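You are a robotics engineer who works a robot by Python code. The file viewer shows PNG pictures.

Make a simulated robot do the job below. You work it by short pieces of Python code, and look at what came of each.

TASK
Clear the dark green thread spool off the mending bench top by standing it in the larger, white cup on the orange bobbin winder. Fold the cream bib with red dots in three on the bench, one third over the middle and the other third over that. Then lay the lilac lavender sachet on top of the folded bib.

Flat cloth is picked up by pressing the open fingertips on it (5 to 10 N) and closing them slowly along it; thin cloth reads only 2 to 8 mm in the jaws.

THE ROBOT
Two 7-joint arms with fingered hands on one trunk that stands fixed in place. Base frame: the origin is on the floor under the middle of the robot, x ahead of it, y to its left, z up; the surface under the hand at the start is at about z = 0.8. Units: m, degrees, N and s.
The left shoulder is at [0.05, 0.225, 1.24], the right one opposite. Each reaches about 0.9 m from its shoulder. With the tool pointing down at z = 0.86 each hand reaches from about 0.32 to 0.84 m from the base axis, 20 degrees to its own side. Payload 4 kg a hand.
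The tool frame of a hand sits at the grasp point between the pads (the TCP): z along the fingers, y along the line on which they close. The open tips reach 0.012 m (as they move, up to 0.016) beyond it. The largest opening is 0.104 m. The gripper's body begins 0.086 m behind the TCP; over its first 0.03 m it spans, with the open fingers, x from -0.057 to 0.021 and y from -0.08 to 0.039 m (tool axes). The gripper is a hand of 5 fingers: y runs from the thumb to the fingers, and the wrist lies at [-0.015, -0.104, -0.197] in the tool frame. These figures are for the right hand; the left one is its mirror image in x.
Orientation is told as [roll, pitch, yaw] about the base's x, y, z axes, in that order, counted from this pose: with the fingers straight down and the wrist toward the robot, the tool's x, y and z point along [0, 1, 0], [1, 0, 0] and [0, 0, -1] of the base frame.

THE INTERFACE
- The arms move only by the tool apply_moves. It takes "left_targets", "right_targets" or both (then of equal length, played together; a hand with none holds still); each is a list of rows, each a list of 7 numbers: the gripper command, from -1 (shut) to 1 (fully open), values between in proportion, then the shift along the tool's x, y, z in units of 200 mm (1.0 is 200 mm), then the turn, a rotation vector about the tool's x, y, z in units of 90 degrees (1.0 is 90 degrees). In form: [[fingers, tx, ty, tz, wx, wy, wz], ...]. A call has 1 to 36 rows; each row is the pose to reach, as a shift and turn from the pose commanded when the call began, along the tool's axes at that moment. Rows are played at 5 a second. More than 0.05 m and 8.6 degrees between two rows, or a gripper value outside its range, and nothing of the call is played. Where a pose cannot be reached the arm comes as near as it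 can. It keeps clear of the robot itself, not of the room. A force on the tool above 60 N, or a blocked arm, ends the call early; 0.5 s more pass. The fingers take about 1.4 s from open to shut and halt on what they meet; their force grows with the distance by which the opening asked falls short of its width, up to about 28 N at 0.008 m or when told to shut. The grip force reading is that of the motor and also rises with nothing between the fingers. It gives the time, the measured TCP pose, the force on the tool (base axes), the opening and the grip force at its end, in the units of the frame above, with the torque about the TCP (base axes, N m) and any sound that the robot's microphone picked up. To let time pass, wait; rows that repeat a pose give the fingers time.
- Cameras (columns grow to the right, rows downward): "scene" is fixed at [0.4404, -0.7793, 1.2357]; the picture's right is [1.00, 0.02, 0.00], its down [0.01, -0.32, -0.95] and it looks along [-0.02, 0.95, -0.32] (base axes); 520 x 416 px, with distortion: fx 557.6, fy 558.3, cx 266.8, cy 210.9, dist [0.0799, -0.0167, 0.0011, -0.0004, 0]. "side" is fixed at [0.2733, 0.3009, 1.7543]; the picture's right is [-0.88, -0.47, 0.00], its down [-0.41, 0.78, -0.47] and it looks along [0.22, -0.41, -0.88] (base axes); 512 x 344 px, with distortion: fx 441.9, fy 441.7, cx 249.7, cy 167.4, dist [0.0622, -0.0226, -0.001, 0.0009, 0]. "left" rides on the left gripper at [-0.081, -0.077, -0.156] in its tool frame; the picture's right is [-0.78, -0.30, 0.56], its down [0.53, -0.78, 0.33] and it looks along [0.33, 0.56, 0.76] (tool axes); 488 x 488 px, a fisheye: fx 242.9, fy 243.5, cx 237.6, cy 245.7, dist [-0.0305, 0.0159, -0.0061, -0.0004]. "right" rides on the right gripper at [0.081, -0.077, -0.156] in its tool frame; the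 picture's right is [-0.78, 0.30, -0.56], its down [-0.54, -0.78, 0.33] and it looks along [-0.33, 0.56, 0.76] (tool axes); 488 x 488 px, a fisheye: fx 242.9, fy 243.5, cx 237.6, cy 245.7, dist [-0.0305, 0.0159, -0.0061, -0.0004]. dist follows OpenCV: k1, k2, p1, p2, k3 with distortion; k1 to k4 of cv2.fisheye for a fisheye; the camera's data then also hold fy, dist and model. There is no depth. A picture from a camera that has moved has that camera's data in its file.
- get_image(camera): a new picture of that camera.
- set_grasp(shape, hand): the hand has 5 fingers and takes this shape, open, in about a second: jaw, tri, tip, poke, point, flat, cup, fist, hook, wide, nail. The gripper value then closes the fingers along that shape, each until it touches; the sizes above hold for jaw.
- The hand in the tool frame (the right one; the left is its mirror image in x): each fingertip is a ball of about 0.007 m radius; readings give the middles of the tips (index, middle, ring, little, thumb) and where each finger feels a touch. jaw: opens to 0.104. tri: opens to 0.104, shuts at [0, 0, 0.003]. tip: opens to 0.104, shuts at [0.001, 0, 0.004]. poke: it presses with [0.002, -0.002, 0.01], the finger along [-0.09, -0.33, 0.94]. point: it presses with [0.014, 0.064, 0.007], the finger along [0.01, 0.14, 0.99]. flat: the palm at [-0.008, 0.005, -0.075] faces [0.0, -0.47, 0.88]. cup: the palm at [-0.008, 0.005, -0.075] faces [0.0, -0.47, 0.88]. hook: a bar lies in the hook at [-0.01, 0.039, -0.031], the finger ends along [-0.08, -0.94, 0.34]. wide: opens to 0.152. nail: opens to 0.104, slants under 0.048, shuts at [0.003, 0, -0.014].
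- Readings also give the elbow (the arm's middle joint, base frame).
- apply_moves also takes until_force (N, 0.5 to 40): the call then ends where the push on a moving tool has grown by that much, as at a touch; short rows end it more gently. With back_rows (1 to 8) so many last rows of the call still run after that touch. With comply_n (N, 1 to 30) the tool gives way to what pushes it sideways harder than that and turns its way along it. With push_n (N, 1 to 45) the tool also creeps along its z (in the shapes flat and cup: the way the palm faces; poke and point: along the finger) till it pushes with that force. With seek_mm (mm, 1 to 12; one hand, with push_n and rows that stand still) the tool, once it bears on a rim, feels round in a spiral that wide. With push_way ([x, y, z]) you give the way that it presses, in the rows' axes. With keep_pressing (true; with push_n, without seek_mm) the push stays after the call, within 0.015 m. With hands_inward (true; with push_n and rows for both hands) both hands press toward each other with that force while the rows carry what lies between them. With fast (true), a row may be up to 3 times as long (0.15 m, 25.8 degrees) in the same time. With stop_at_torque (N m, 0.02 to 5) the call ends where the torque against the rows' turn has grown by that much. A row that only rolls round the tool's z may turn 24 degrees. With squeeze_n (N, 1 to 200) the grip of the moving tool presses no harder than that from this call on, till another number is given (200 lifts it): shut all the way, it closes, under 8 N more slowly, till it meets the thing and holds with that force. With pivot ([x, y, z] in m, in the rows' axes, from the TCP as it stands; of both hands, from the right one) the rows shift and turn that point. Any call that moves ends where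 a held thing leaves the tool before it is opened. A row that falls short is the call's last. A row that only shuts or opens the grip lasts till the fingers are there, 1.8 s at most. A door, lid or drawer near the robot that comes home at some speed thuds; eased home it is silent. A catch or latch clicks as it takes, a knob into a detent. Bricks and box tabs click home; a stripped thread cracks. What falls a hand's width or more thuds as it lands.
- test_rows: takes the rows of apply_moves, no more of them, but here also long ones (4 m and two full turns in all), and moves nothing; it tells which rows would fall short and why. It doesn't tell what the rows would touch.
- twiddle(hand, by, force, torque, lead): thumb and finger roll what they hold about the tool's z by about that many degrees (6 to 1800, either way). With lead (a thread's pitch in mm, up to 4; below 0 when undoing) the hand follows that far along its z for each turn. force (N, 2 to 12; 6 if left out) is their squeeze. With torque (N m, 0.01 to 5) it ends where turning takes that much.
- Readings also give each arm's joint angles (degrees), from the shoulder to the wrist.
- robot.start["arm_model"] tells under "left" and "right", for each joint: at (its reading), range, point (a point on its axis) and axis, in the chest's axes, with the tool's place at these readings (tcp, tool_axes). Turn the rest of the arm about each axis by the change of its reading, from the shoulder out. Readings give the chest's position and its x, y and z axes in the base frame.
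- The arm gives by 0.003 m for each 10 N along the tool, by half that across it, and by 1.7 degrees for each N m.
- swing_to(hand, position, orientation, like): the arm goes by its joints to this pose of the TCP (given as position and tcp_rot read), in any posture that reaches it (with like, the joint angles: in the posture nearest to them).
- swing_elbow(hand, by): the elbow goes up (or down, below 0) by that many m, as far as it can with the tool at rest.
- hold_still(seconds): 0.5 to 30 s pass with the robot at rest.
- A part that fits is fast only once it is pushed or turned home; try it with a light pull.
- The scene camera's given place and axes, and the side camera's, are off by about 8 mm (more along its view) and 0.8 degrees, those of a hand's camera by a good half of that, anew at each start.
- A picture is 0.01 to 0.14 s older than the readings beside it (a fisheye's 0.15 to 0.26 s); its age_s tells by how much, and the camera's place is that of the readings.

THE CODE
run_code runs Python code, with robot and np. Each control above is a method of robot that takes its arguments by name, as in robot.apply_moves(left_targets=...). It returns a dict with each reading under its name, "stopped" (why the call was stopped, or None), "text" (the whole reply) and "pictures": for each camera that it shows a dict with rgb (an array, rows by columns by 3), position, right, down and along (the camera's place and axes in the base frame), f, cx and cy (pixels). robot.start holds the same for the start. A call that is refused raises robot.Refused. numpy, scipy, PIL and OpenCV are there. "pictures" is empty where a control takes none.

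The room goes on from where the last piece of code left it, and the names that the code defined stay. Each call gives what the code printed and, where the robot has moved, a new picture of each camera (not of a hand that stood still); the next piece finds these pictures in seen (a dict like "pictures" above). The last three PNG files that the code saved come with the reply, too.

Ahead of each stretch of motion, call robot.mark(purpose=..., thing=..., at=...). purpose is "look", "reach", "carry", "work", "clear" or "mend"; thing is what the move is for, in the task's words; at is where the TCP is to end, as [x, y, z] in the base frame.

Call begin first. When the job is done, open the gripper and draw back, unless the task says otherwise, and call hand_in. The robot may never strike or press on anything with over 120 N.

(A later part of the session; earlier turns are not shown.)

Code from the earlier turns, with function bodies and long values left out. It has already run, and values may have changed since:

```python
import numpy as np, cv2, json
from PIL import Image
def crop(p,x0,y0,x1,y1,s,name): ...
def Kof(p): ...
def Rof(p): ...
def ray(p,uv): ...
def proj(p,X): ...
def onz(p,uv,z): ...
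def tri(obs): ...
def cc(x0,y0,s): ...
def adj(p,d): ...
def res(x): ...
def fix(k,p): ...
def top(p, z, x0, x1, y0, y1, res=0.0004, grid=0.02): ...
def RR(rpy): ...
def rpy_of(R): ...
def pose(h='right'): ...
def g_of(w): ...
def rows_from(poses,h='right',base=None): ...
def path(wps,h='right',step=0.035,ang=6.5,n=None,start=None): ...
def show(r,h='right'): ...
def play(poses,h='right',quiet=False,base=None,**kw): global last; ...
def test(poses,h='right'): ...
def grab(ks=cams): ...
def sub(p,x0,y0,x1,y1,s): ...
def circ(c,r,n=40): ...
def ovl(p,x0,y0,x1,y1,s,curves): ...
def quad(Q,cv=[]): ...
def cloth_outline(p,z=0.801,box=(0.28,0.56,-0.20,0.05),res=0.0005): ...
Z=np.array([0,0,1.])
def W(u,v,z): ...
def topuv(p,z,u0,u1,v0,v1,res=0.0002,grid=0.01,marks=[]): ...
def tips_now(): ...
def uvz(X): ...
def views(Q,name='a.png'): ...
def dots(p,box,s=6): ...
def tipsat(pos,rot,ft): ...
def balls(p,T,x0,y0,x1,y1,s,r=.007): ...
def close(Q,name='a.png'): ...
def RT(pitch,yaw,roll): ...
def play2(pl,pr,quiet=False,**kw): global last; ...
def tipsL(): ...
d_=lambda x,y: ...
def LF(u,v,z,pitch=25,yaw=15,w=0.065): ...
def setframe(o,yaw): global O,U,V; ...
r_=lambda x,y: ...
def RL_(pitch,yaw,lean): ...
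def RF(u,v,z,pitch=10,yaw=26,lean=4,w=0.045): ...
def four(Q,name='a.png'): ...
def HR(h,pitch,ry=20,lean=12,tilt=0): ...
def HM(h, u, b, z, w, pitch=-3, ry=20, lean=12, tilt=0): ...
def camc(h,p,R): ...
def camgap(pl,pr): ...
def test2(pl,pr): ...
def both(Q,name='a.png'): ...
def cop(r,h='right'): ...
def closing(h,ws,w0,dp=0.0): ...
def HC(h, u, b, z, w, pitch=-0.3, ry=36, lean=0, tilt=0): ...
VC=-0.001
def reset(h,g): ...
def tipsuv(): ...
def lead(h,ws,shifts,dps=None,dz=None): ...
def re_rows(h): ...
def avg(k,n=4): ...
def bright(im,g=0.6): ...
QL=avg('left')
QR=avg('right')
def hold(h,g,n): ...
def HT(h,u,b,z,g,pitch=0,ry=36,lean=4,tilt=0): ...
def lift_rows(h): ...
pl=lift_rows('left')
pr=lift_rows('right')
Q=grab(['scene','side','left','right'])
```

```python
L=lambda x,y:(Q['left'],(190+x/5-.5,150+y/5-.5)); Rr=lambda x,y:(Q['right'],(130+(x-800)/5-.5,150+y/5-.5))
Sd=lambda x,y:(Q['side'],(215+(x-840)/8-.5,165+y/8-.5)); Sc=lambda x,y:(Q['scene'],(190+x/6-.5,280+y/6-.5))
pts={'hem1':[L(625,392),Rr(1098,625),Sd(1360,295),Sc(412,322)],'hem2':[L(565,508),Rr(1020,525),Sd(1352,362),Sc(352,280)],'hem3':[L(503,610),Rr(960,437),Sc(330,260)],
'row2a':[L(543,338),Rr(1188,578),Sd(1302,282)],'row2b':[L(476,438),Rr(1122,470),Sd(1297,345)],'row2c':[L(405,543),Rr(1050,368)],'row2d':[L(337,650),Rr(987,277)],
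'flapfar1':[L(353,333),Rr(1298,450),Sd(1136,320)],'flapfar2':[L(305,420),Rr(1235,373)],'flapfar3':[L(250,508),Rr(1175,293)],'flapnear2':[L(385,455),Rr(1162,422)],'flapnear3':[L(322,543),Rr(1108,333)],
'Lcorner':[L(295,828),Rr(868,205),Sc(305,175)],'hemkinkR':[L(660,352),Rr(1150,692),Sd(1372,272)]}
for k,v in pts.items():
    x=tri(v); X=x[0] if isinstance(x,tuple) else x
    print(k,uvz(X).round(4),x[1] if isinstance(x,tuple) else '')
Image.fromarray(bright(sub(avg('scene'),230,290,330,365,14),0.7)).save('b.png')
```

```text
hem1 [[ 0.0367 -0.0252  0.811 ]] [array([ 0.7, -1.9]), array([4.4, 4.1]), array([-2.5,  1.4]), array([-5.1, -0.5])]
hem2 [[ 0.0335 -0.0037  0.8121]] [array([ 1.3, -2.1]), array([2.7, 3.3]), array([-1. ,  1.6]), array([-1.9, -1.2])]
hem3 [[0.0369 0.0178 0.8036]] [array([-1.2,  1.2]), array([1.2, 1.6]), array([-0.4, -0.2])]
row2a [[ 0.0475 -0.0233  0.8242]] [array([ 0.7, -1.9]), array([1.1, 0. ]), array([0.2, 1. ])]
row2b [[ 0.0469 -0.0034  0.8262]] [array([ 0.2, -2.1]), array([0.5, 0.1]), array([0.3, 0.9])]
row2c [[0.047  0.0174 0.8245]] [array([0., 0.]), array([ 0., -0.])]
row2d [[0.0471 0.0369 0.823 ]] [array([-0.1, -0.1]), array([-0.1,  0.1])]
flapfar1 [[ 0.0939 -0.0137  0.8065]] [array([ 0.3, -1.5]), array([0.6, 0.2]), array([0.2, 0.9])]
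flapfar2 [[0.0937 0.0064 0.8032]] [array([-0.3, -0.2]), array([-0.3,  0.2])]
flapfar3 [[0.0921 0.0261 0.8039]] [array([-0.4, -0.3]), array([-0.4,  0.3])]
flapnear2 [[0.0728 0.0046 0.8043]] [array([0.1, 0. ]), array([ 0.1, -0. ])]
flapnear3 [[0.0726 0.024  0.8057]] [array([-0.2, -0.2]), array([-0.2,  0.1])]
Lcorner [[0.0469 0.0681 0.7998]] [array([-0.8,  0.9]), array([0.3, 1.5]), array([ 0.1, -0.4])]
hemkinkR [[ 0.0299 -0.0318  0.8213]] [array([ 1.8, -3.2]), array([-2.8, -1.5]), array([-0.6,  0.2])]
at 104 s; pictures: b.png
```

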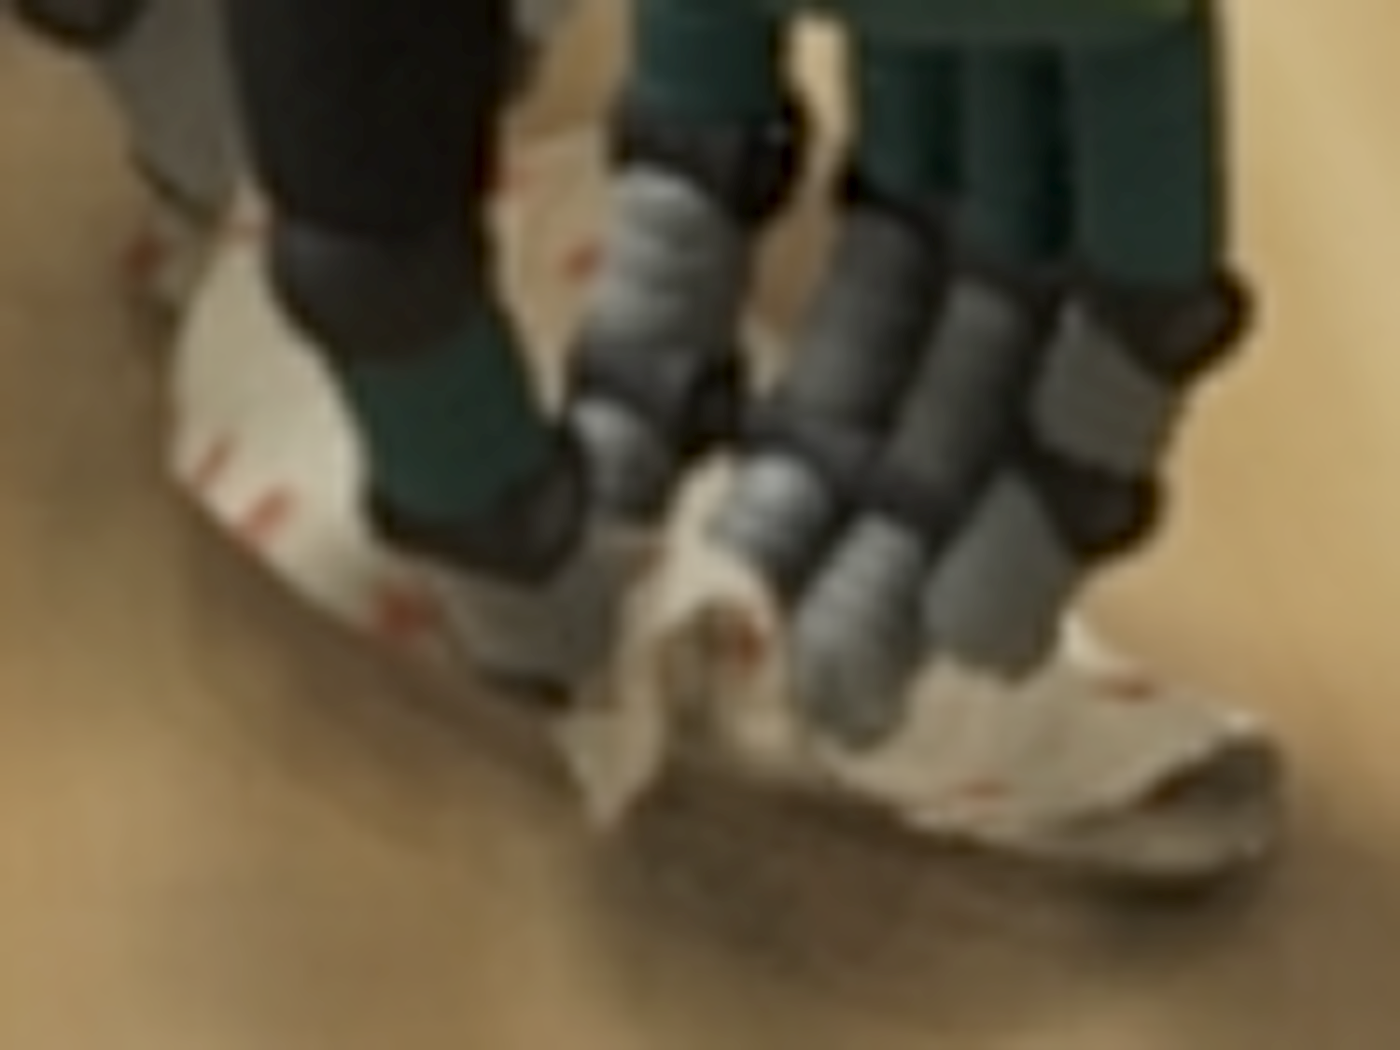

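```python
def roll_rows(h,u,b,z,ry,lean,tilt,n=7):
    return path([HT(h,u,b,z,-1,pitch=0,ry=ry,lean=lean,tilt=tilt)],h,n=n)
pl=roll_rows('left',0.055,0.054,0.828,10,28,12,8); pr=roll_rows('right',0.053,0.055,0.828,10,28,12,8)
test2(pl,pr); print(camgap(pl,pr))
for h,P in (('left',pl),('right',pr)):
    p,R,_=P[-1]; s=1 if h=='right' else -1
    print(h,[uvz(p+R@np.array([s*x,y,z])).ravel().round(3).tolist() for x,y,z in [(-0.028,0.006,0),(-0.043,0.008,-0.013),(-0.05,0.035,-0.035),(-0.058,0.04,-0.07)]],'wrist',(p+R@np.array([-s*0.015,-0.104,-0.197])).round(3))
```

```text
every row is in reach
left fingertips at the last pose, as now bent (base frame): [[0.402, -0.004, 0.827], [0.397, 0.01, 0.819], [0.391, 0.024, 0.814], [0.389, 0.044, 0.816], [0.386, -0.001, 0.829]]
right fingertips at the last pose, as now bent (base frame): [[0.434, -0.093, 0.826], [0.44, -0.105, 0.818], [0.444, -0.122, 0.812], [0.457, -0.138, 0.816], [0.424, -0.105, 0.828]]
[0.063 0.071 0.081 0.093 0.106 0.121 0.136 0.143]
left [[0.062, 0.076, 0.813], [0.068, 0.095, 0.816], [0.101, 0.107, 0.826], [0.115, 0.129, 0.851]] wrist [0.304 0.097 1.009]
right [[0.06, -0.079, 0.813], [0.066, -0.098, 0.816], [0.099, -0.11, 0.826], [0.113, -0.132, 0.851]] wrist [ 0.429 -0.234  1.009]
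at 104 s; pictures: scene, side
```

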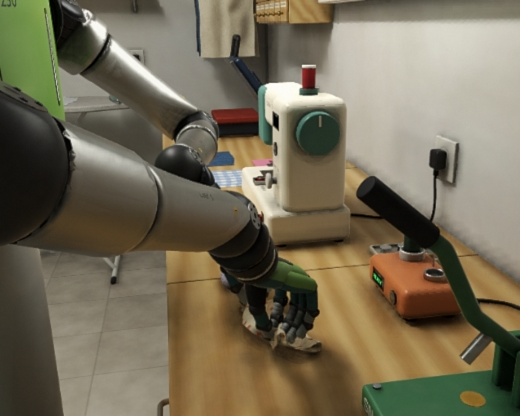

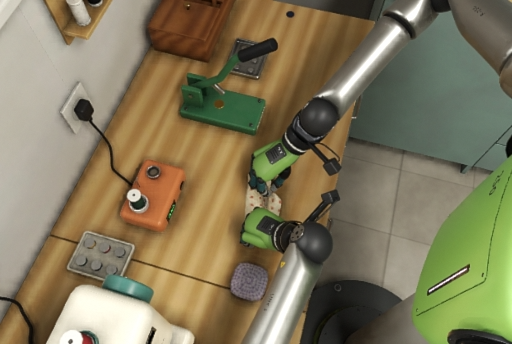

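```python
robot.mark(purpose='work',thing='cream bib with red dots (fold the near third over)',at=[float(x) for x in np.round(pr[-1][0],4)])
r=play2(pl,pr); tipsuv()
Q=grab(['scene','side','left','right']); both(Q)
Image.fromarray(bright(np.hstack([sub(Q['left'],190,150,370,340,5),sub(Q['right'],110,150,290,340,5)]),0.75)).save('b.png')
```

```text
t 106.0 stopped None
  position [0.3921, -0.0003, 0.8289]
  tcp_rot [-30.2, 11.5, 10.9]
  contact_force [0.0, 0.8, 0.9]
  moment [-0.03, -0.01, -0.01]
  gripper_width 0.0083
  grip_force 5.8
  fingertips [[-0.0063, 0.0075, 0.003], [0.0114, 0.0094, 0.0027], [0.0275, 0.0076, -0.0007], [0.0431, 0.0078, -0.0123], [0.0003, -0.0054, -0.0001]]
  joint angles [32.8, 36.0, -73.5, 122.0, 13.8, -69.6, 104.4]
  elbow [0.2138, 0.4128, 0.9985]
t 106.0 stopped None
  position [0.429, -0.1027, 0.8275]
  tcp_rot [30.2, 11.9, 31.0]
  contact_force [0.1, -0.1, -0.1]
  moment [-0.02, -0.01, -0.03]
  gripper_width 0.0075
  grip_force 6.4
  fingertips [[0.0061, 0.0091, 0.0032], [-0.0102, 0.0099, 0.0028], [-0.0287, 0.0055, 0.0003], [-0.0428, 0.0086, -0.013], [0.001, -0.0061, 0.001]]
  joint angles [74.5, 50.2, -110.8, 105.6, 83.8, -26.4, 33.7]
  elbow [0.2801, -0.4808, 1.1704]
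L [[0.061, 0.0452, 0.828], [0.0639, 0.0604, 0.8191], [0.0638, 0.0762, 0.8144], [0.0678, 0.0951, 0.8165], [0.0497, 0.0546, 0.8299]]
R [[0.0604, -0.0472, 0.8259], [0.0621, -0.0614, 0.8181], [0.0594, -0.0794, 0.812], [0.0666, -0.0973, 0.8157], [0.0466, -0.0552, 0.8284]]
at 106 s; pictures: scene, right, left, side, a.png, b.png
```

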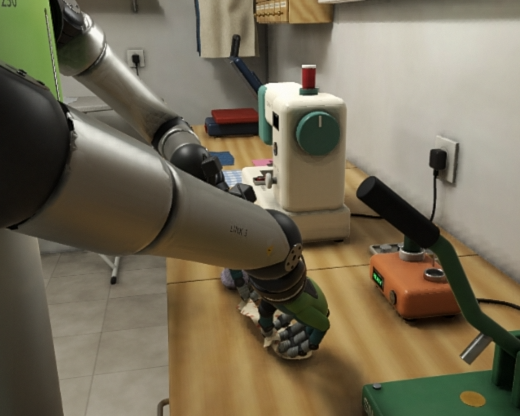

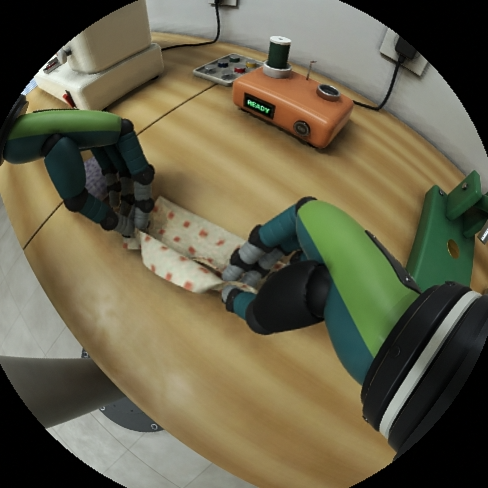

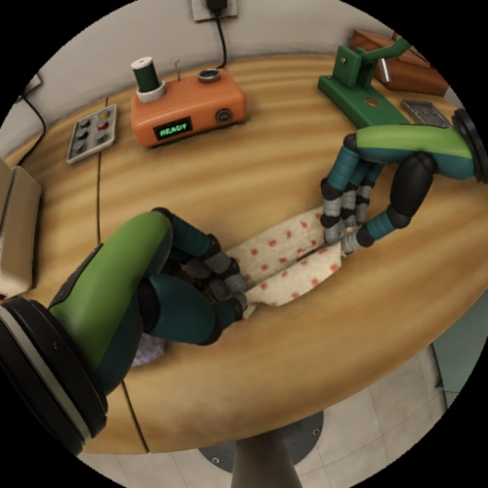

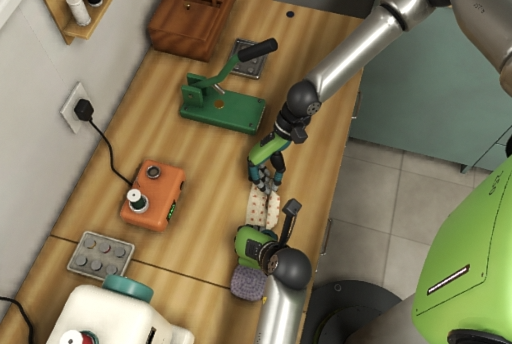

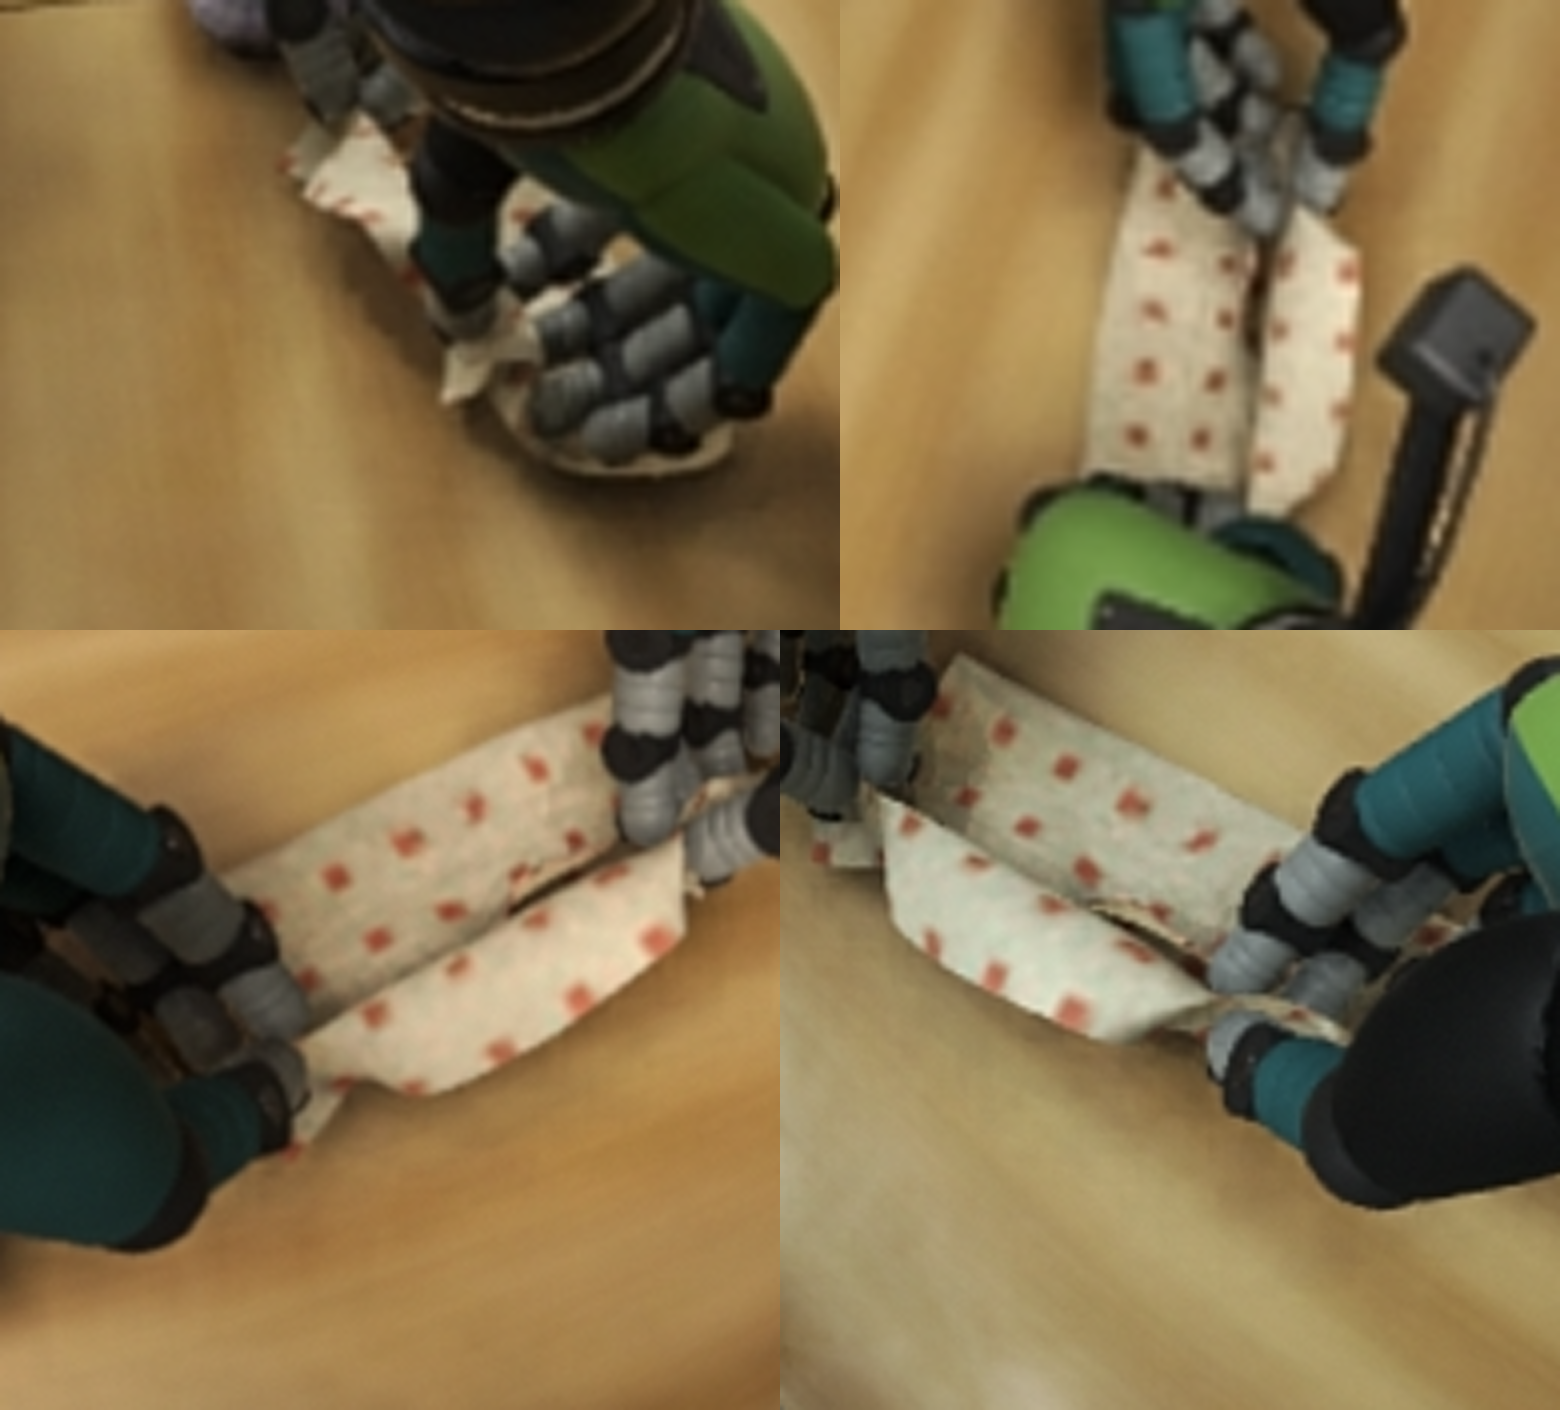

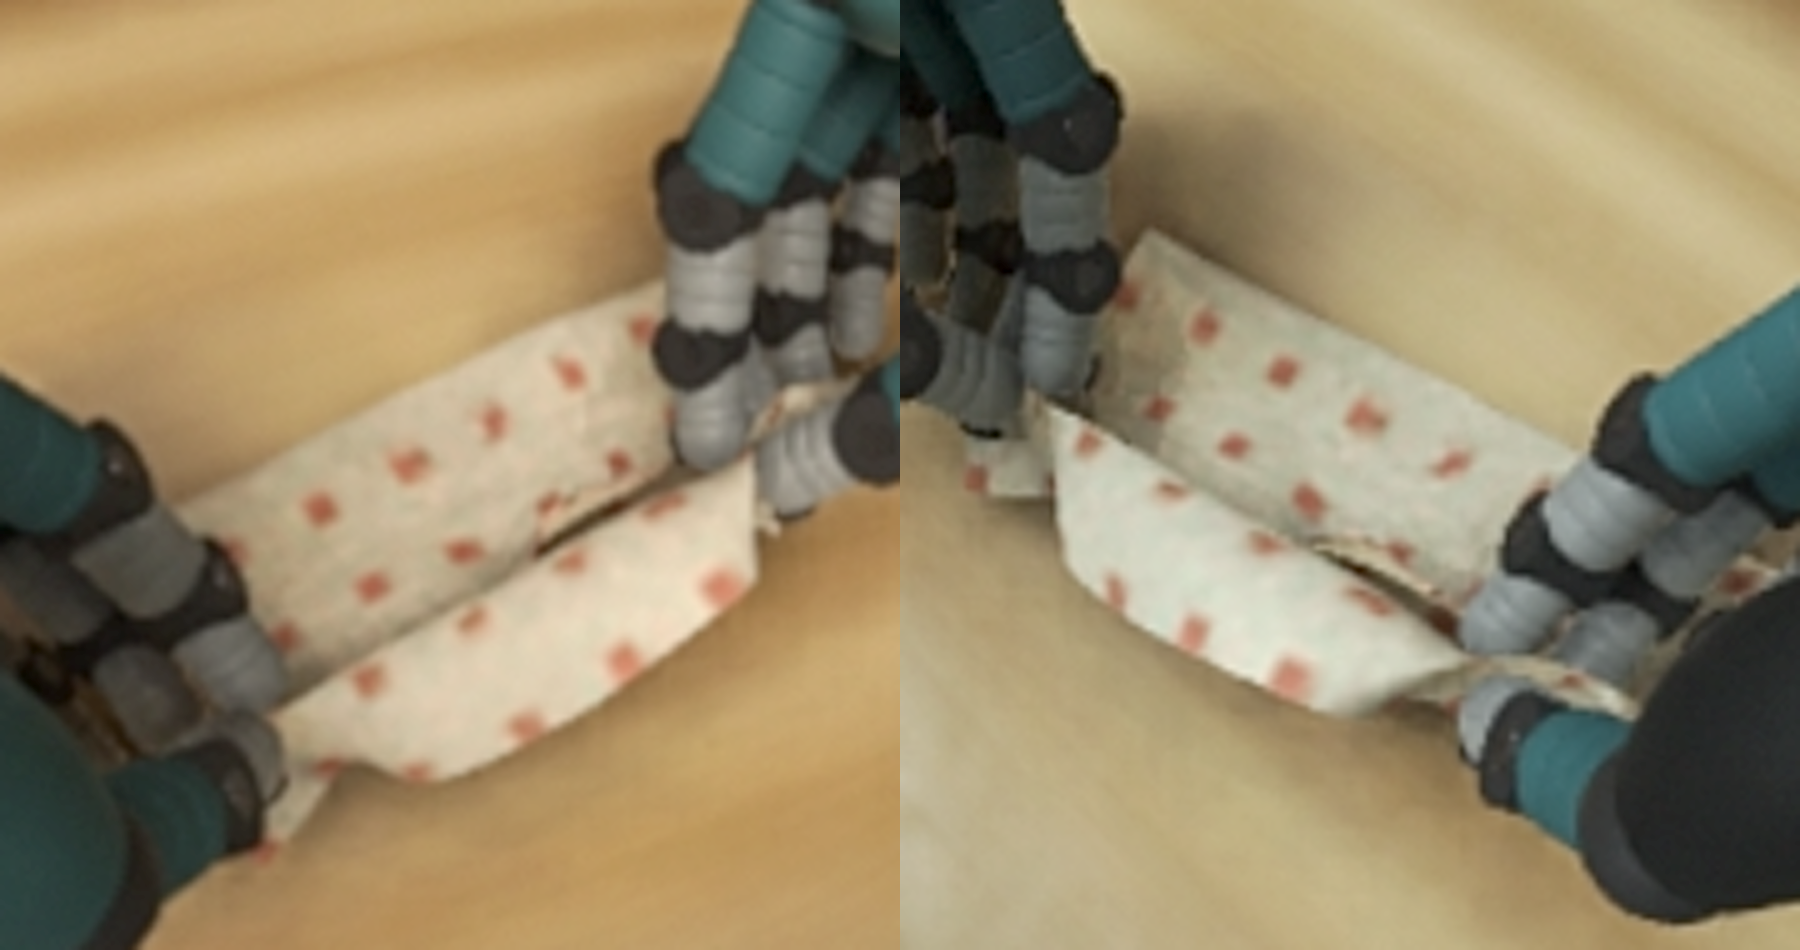

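```python
L=lambda x,y:(Q['left'],(190+x/5-.5,150+y/5-.5)); Rr=lambda x,y:(Q['right'],(110+(x-900)/5-.5,150+y/5-.5))
pts={'hem1':[L(722,587),Rr(1292,678),Sd(1349,270)],'hem2':[L(622,663),Rr(1195,632),Sd(1345,342)],'hem3':[L(527,727),Rr(1115,590),Sd(1337,412)],'hem4':[L(417,772),Sd(1325,478)],
'row2a':[L(663,505),Rr(1372,600),Sd(1285,268)],'row2b':[L(568,562),Rr(1268,545),Sd(1278,330)],'row2c':[L(472,620),Rr(1170,488),Sd(1273,396)],'row2d':[L(370,682),Rr(1088,443),Sd(1264,462)],
'far0':[L(570,373),Sd(1160,248)],'far1':[L(493,422),Rr(1450,463),Sd(1155,310)],'far2':[L(410,465),Rr(1365,415),Sd(1146,372)],'far3':[L(320,510),Rr(1283,372),Sd(1137,435)],
'near0':[L(620,463),Sd(1230,263)],'near1':[L(548,505),Rr(1400,550),Sd(1225,317)],'near2':[L(463,550),Rr(1310,500),Sd(1215,380)],'near3':[L(373,587),Rr(1235,446),Sd(1201,437)],
'Lcorner':[L(263,852),Rr(977,478),Sc(290,162)]}
for k,v in pts.items():
    X,e=tri(v); print(k,uvz(X).round(4),np.array(e).tolist())
Image.fromarray(bright(np.hstack([sub(avg('scene'),230,290,330,365,10),sub(avg('right'),100,200,175,275,10)]),0.7)).save('b.png')
```

```text
hem1 [[ 0.035  -0.0232  0.8376]] [[0.4, -3.3], [-0.9, 1.9], [0.1, 0.8]]
hem2 [[ 0.034  -0.0036  0.832 ]] [[0.5, -3.9], [-1.2, 1.9], [0.2, 0.9]]
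hem3 [[0.0337 0.0148 0.8269]] [[-0.2, -3.8], [-1.1, 1.6], [0.4, 0.6]]
hem4 [[0.0347 0.0352 0.8297]] [[-0.1, -2.2], [0.7, 0.4]]
row2a [[ 0.0533 -0.0257  0.8297]] [[-0.1, -2.8], [-1.1, 2.1], [0.0, 0.5]]
row2b [[ 0.053  -0.0057  0.83  ]] [[0.7, -3.5], [-1.0, 1.8], [0.1, 0.9]]
row2c [[0.0525 0.0145 0.8317]] [[0.3, -3.8], [-1.5, 2.0], [0.1, 0.7]]
row2d [[0.0525 0.0336 0.8303]] [[0.1, -4.5], [-1.5, 1.9], [0.3, 0.7]]
far0 [[ 0.091  -0.0418  0.7968]] [[1.3, -0.6], [-0.2, 0.6]]
far1 [[ 0.0894 -0.0186  0.804 ]] [[0.6, -3.0], [-1.0, 1.8], [-0.0, 0.8]]
far2 [[0.0896 0.0009 0.8047]] [[0.4, -3.5], [-1.3, 2.1], [0.0, 0.7]]
far3 [[0.0898 0.0205 0.8049]] [[0.6, -3.7], [-1.4, 1.9], [0.1, 0.8]]
near0 [[ 0.0701 -0.042   0.7914]] [[1.2, -0.5], [-0.2, 0.6]]
near1 [[ 0.0694 -0.0189  0.8039]] [[0.7, -3.1], [-1.3, 2.0], [-0.1, 0.8]]
near2 [[0.0697 0.001  0.8047]] [[0.5, -3.3], [-1.2, 1.8], [0.1, 0.7]]
near3 [[0.0715 0.0196 0.8064]] [[0.6, -3.8], [-1.4, 1.8], [0.1, 0.8]]
Lcorner [[0.0393 0.0621 0.8079]] [[-2.0, -3.8], [-0.5, 2.3], [-1.1, -0.2]]
at 106 s; pictures: b.png
```

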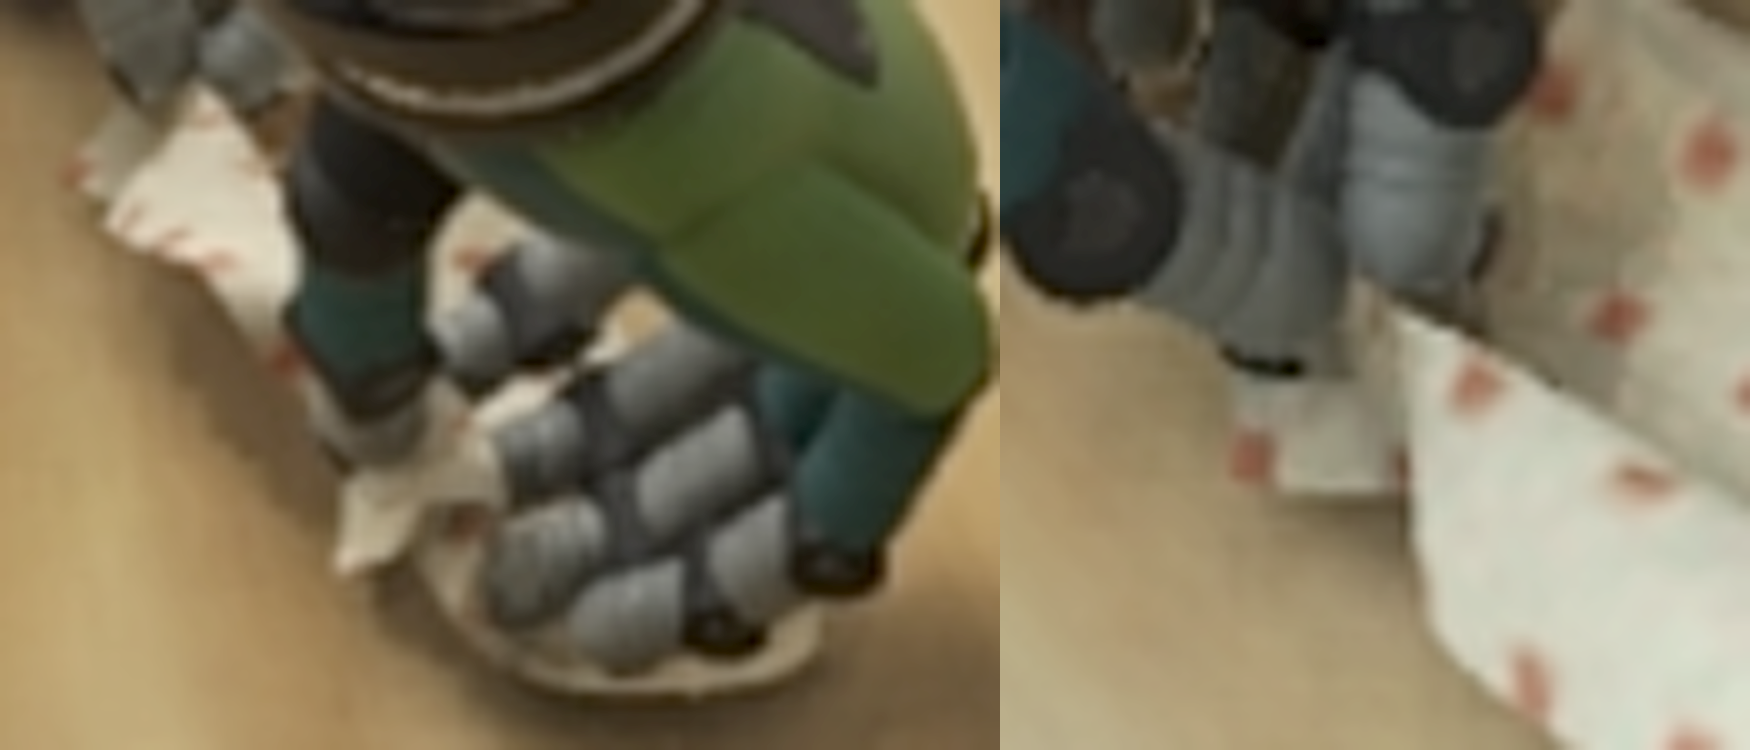

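```python
def HTh(h,u,v,z,w,ry=5,lean=15,tilt=0,pitch=0):
    R=HR(h,pitch,ry,lean,tilt)
    return (W(u,v,z)-R@np.array([0,-(w/2+0.0075),0.003]),R,g_of(w))
def tipsat(h,P):
    p,R,g=P; w=(g+1)/2*0.104; s=1 if h=='right' else -1; y=w/2+0.0075
    return [uvz(p+R@np.array([s*a,b,c])).ravel().round(3).tolist() for a,b,c in [(0.006,y,0.004),(-0.011,y,0.004),(-0.028,y,0),(-0.043,y,-0.015),(0,-y,0.003)]]
p,R=pose('left')
wps=[(p+Z*0.004,R,g_of(0.022)),HTh('left',0.026,0.046,0.843,0.04,ry=9,lean=25,tilt=6),HTh('left',0.008,0.018,0.838,0.062,ry=6,lean=18,tilt=-5),HTh('left',0.003,0.0,0.8135,0.07,ry=5,lean=15,tilt=-11)]
pl=path(wps,'left',n=10)
for P in pl: print(round((P[2]+1)/2*.104,3),tipsat('left',P))
test(pl,'left'); print(camgap(pl,[(*pose('right'),-1)]*len(pl)))
```

```text
0.016 [[0.069, 0.044, 0.828], [0.069, 0.058, 0.82], [0.071, 0.075, 0.815], [0.076, 0.095, 0.82], [0.039, 0.055, 0.832]]
0.031 [[0.075, 0.041, 0.833], [0.077, 0.055, 0.824], [0.079, 0.072, 0.82], [0.083, 0.092, 0.825], [0.032, 0.054, 0.839]]
0.038 [[0.079, 0.034, 0.838], [0.08, 0.049, 0.831], [0.082, 0.066, 0.827], [0.086, 0.085, 0.833], [0.027, 0.048, 0.843]]
0.045 [[0.081, 0.027, 0.84], [0.083, 0.043, 0.833], [0.085, 0.06, 0.83], [0.088, 0.079, 0.837], [0.023, 0.042, 0.843]]
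0.051 [[0.082, 0.02, 0.842], [0.084, 0.036, 0.835], [0.086, 0.053, 0.832], [0.089, 0.073, 0.841], [0.018, 0.035, 0.842]]
0.056 [[0.083, 0.013, 0.843], [0.085, 0.029, 0.837], [0.087, 0.046, 0.835], [0.089, 0.065, 0.844], [0.013, 0.028, 0.84]]
0.061 [[0.083, 0.006, 0.845], [0.086, 0.022, 0.84], [0.088, 0.039, 0.838], [0.089, 0.058, 0.848], [0.009, 0.02, 0.838]]
0.065 [[0.084, -0.002, 0.843], [0.086, 0.014, 0.838], [0.088, 0.031, 0.837], [0.089, 0.05, 0.848], [0.006, 0.011, 0.832]]
0.069 [[0.085, -0.01, 0.834], [0.087, 0.006, 0.83], [0.089, 0.023, 0.829], [0.089, 0.042, 0.84], [0.004, 0.003, 0.819]]
0.07 [[0.085, -0.013, 0.83], [0.088, 0.003, 0.826], [0.089, 0.02, 0.826], [0.089, 0.039, 0.837], [0.003, -0.0, 0.814]]
every row is in reach
left fingertips at the last pose, as now bent (base frame): [[0.411, -0.06, 0.824], [0.409, -0.044, 0.82], [0.402, -0.028, 0.819], [0.397, -0.011, 0.827], [0.397, -0.057, 0.823]]
[0.144 0.14  0.128 0.117 0.108 0.1   0.096 0.096 0.101 0.104]
at 106 s; pictures: scene, side
```

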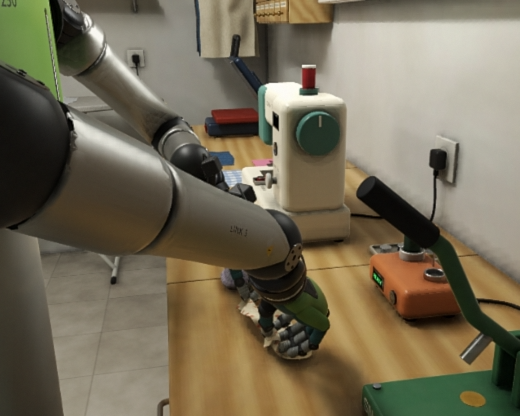

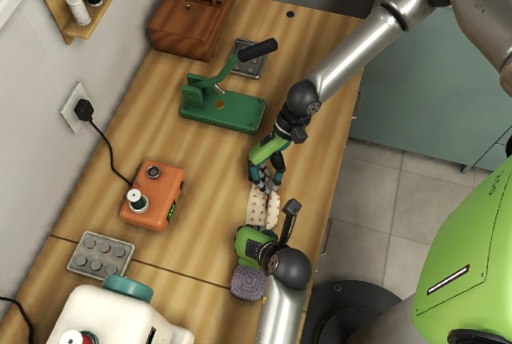

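```python
robot.mark(purpose='reach',thing='cream bib with red dots (under the raised hem)',at=[float(x) for x in np.round(pl[-1][0],4)])
r=play(pl,'left'); show(r,'right'); tipsuv()
Q=grab(['scene','side','left','right']); both(Q)
Image.fromarray(bright(np.hstack([sub(Q['left'],190,170,370,360,5),sub(Q['right'],90,170,270,360,5)]),0.75)).save('b.png')
```

```text
t 108.5 stopped None
  position [0.4025, -0.0565, 0.8223]
  tcp_rot [-13.9, -10.9, 15.8]
  contact_force [-0.3, 0.2, 0.8]
  moment [-0.02, 0.01, -0.02]
  gripper_width 0.0693
  grip_force 0.0
  fingertips [[-0.006, 0.0426, 0.0043], [0.0102, 0.0409, 0.0038], [0.0274, 0.0413, -0.0001], [0.0423, 0.0441, -0.0134], [-0.0004, -0.0431, 0.003]]
  joint angles [36.3, 15.0, -87.6, 111.9, -13.0, -97.2, 105.0]
  elbow [0.2525, 0.2975, 0.9627]
t 108.5 stopped None
  position [0.429, -0.1028, 0.8275]
  tcp_rot [30.2, 11.9, 31.0]
  contact_force [0.4, 0.0, -0.1]
  moment [0.0, -0.03, 0.01]
  gripper_width 0.0075
  grip_force 6.2
  fingertips [[0.0061, 0.0091, 0.0032], [-0.0102, 0.0099, 0.0028], [-0.0287, 0.0055, 0.0003], [-0.0428, 0.0086, -0.013], [0.001, -0.0061, 0.001]]
  joint angles [74.5, 50.1, -110.8, 105.7, 83.7, -26.4, 33.7]
  elbow [0.2801, -0.4808, 1.1704]
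L [[0.0861, -0.0135, 0.8277], [0.0865, 0.0024, 0.824], [0.0885, 0.0199, 0.8237], [0.0911, 0.0374, 0.8334], [0.0028, -0.0002, 0.8114]]
R [[0.0604, -0.0473, 0.8259], [0.062, -0.0615, 0.8181], [0.0593, -0.0795, 0.812], [0.0665, -0.0974, 0.8157], [0.0465, -0.0553, 0.8284]]
at 109 s; pictures: scene, left, side, a.png, b.png
```

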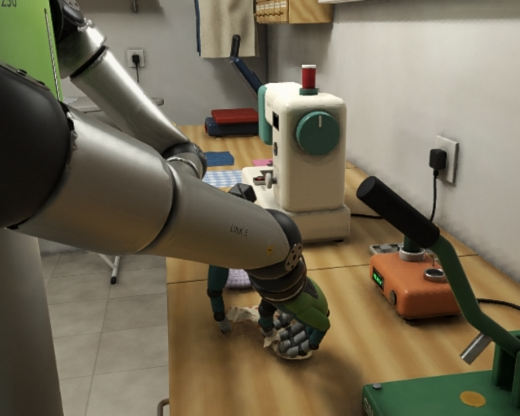

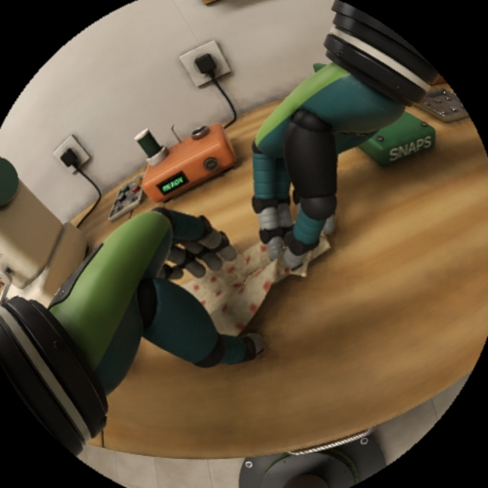

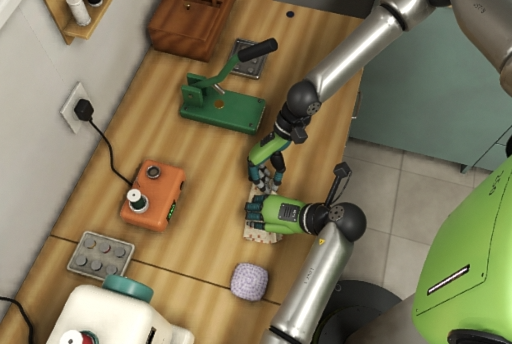

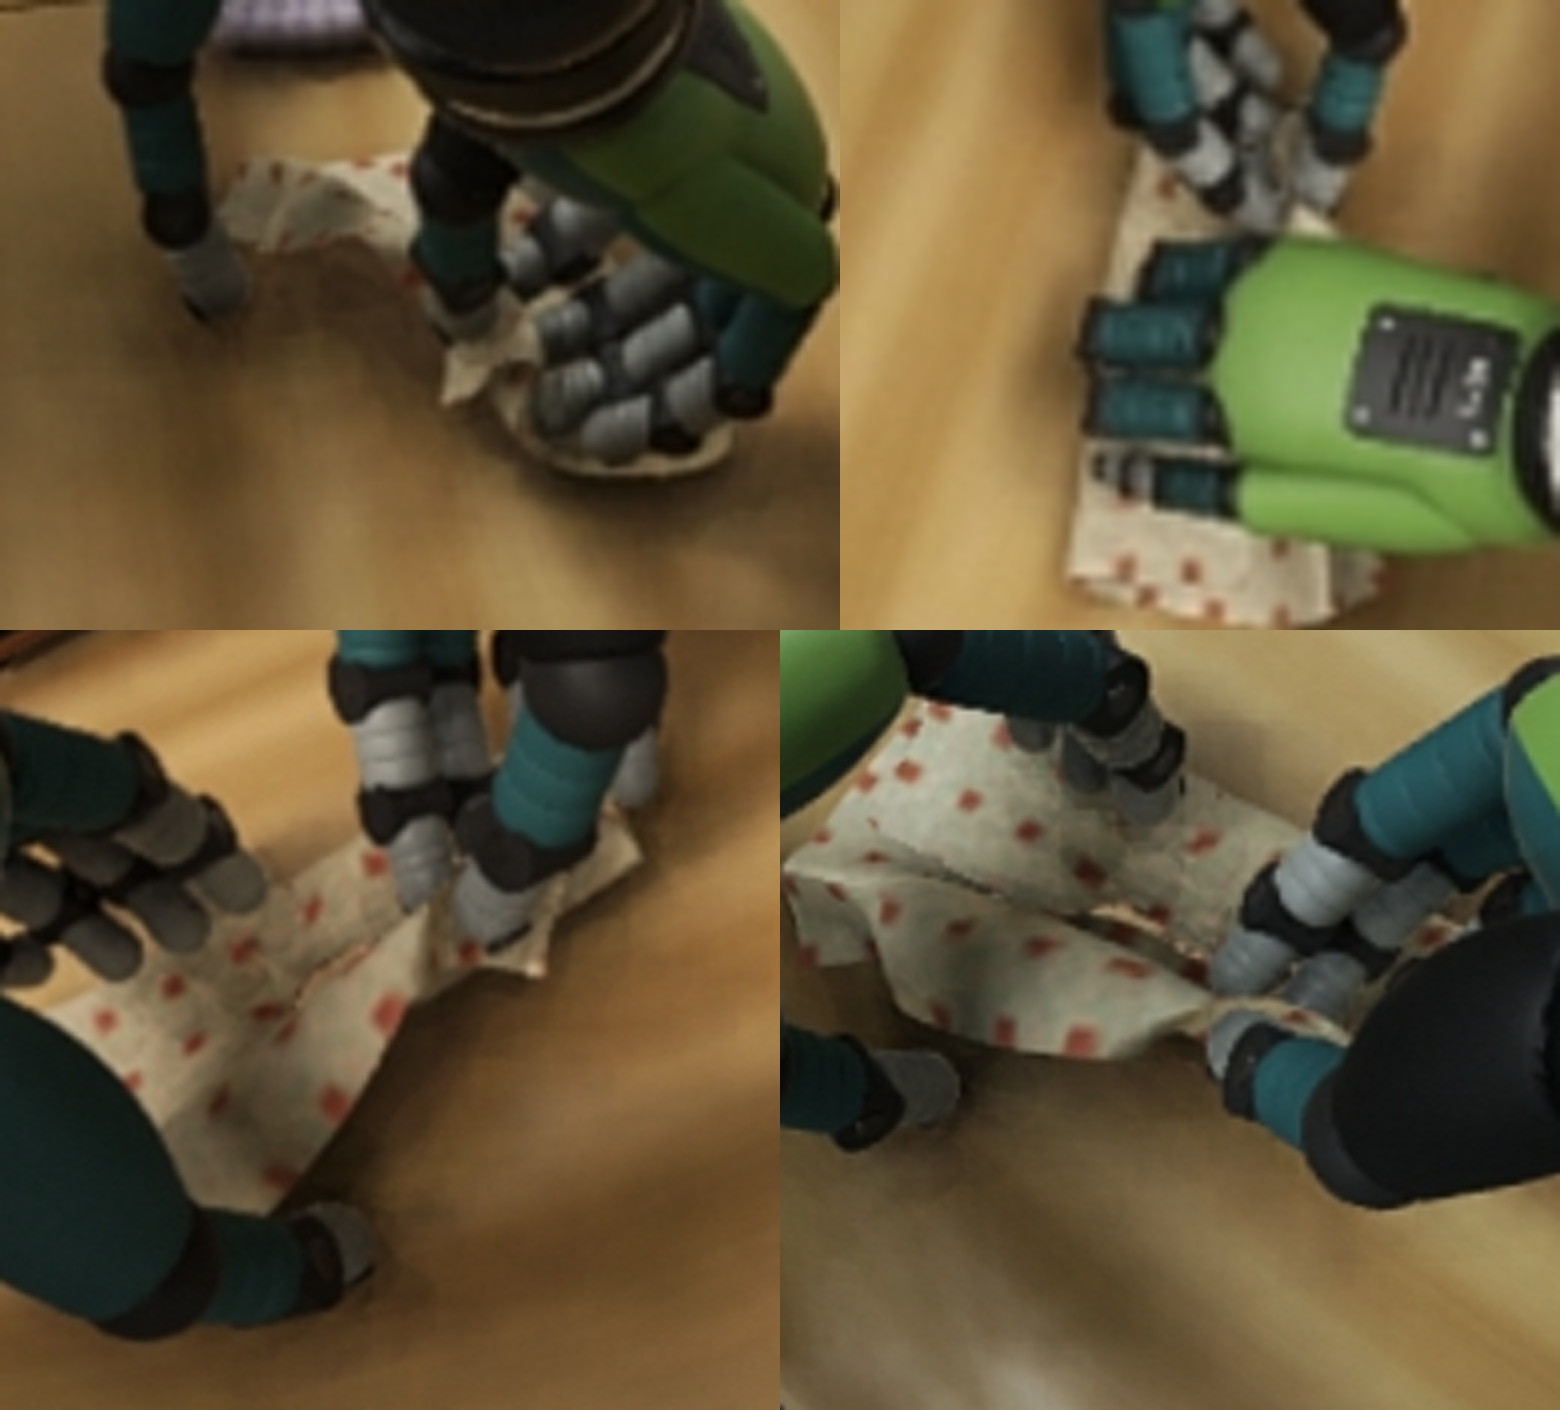

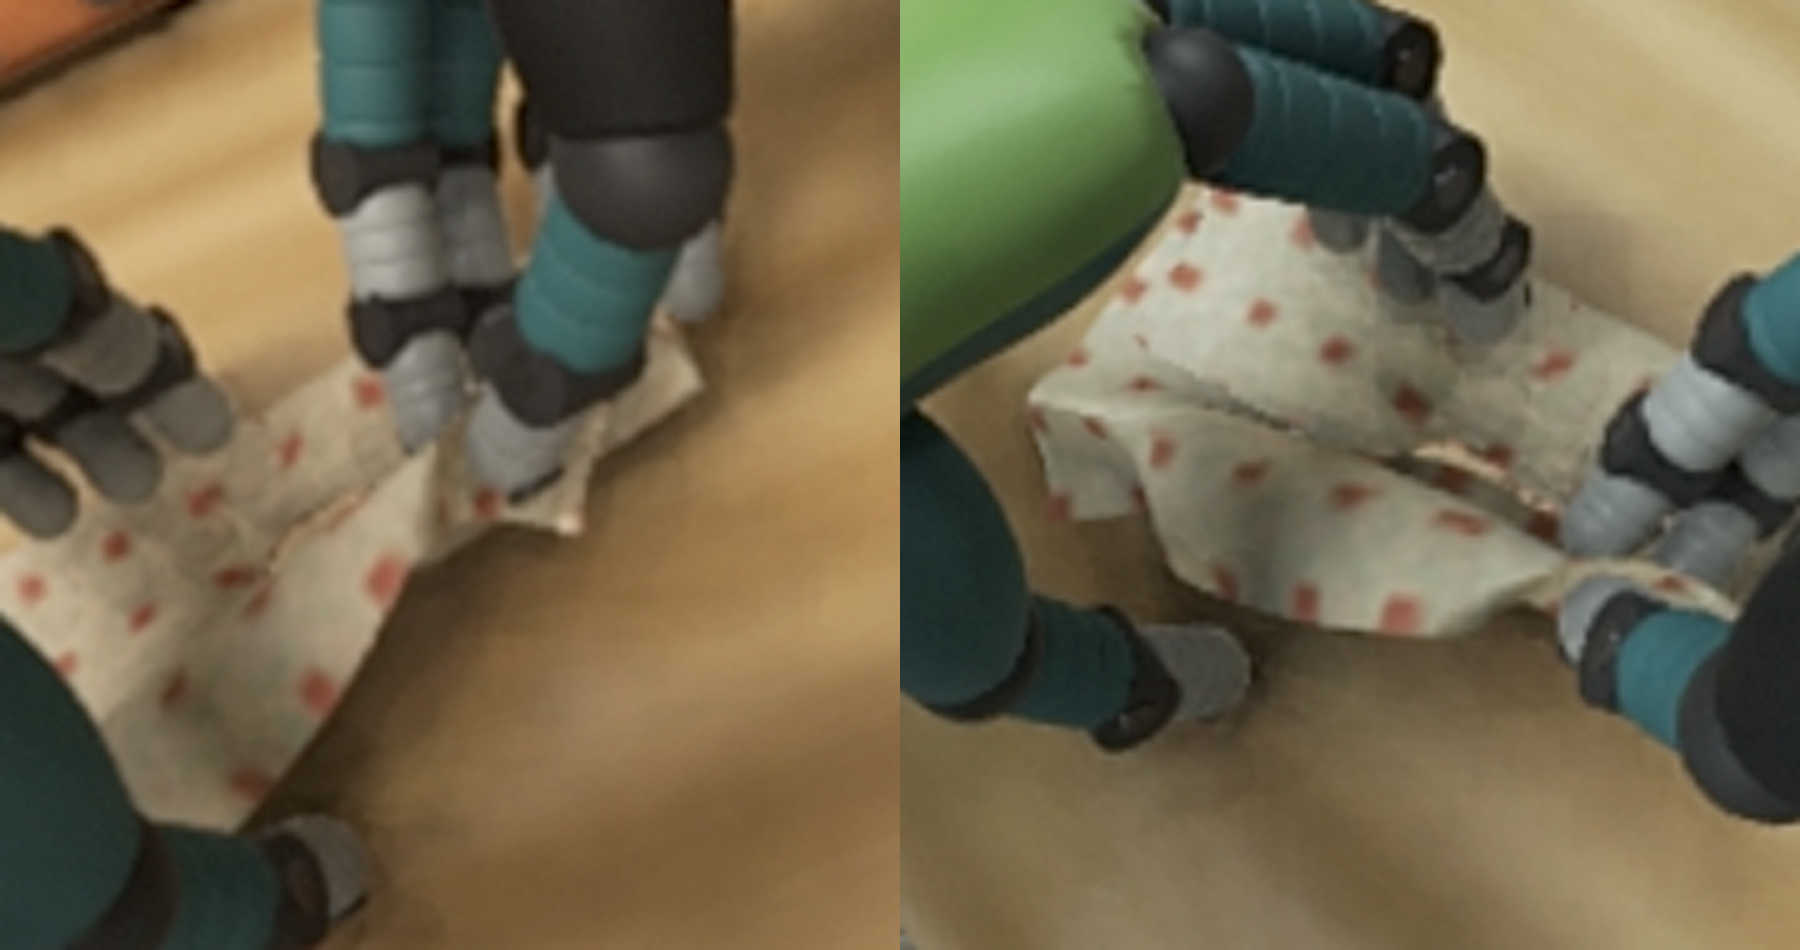

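```python
L=lambda x,y:(Q['left'],(190+x/5-.5,170+y/5-.5)); Rr=lambda x,y:(Q['right'],(90+(x-900)/5-.5,170+y/5-.5))
pts={'hem1':[L(385,580),Rr(1400,612)],'hem2':[L(317,692),Rr(1305,602)],'hem3':[L(250,782),Rr(1225,582)],
'hem2s':[L(317,692),Rr(1305,602),Sc(325,240)],'hem3s':[L(250,782),Rr(1225,582),Sc(285,242)],
'row2b':[L(258,600),Rr(1352,495)],'row2c':[L(175,688),Rr(1250,472)],
'near2':[L(143,617),Rr(1337,352)],'near1':[L(232,578),Rr(1412,402)],'far':[L(290,452),Rr(1553,365)],
'thumb':[L(325,862),Rr(1212,668),Sc(218,285)],'Lcorner':[Rr(1058,508),Sd(1375,578)],'Lridge':[Rr(1032,398),Sd(1330,608),Sc(275,158)],'Ldot1':[Rr(1078,358),Sd(1275,615),Sc(368,163)],'Lflapdot':[Rr(1183,277),Sd(1191,570)],'Lflapdot2':[Rr(1225,200),Sd(1127,568)]}
for k,v in pts.items():
    X,e=tri(v); print(k,uvz(X).round(4),np.array(e).tolist())
Image.fromarray(bright(np.hstack([sub(avg('scene'),205,285,285,345,12),sub(avg('right'),100,220,180,300,9)]),0.7)).save('b.png')
```

```text
hem1 [[ 0.0337 -0.0246  0.8271]] [[-0.2, 0.0], [0.1, 0.2]]
hem2 [[ 0.0278 -0.0071  0.818 ]] [[-0.3, 0.0], [0.2, 0.2]]
hem3 [[0.0236 0.01   0.8101]] [[-0.7, 0.1], [0.4, 0.4]]
hem2s [[ 0.0271 -0.0082  0.8232]] [[-1.2, -2.6], [-0.6, 0.1], [-0.9, 1.0]]
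hem3s [[0.0227 0.0087 0.815 ]] [[-1.4, -1.9], [-0.4, 0.7], [-0.4, 0.7]]
row2b [[ 0.048  -0.0043  0.8184]] [[-0.2, 0.0], [0.1, 0.1]]
row2c [[0.0426 0.015  0.8155]] [[-0.8, 0.1], [0.5, 0.5]]
near2 [[0.0764 0.0235 0.7927]] [[-0.5, 0.0], [0.3, 0.3]]
near1 [[0.0749 0.0041 0.792 ]] [[-0.4, 0.0], [0.3, 0.3]]
far [[ 0.0956 -0.0167  0.7921]] [[-0.2, 0.0], [0.2, 0.2]]
thumb [[0.0067 0.0042 0.8096]] [[-1.8, -0.8], [-1.3, 2.4], [1.2, 0.5]]
Lcorner [[0.0186 0.0522 0.8034]] [[0.4, -0.6], [0.3, 0.1]]
Lridge [[0.0337 0.0648 0.8101]] [[2.5, 0.6], [-1.2, -0.0], [-2.6, -0.9]]
Ldot1 [[0.0512 0.0649 0.8036]] [[5.2, -3.0], [-2.3, -0.8], [-7.3, -0.1]]
Lflapdot [[0.0707 0.0569 0.806 ]] [[-0.2, 0.2], [-0.1, -0.1]]
Lflapdot2 [[0.0888 0.0589 0.8077]] [[-0.5, 0.4], [-0.3, -0.1]]
at 109 s; pictures: b.png
```

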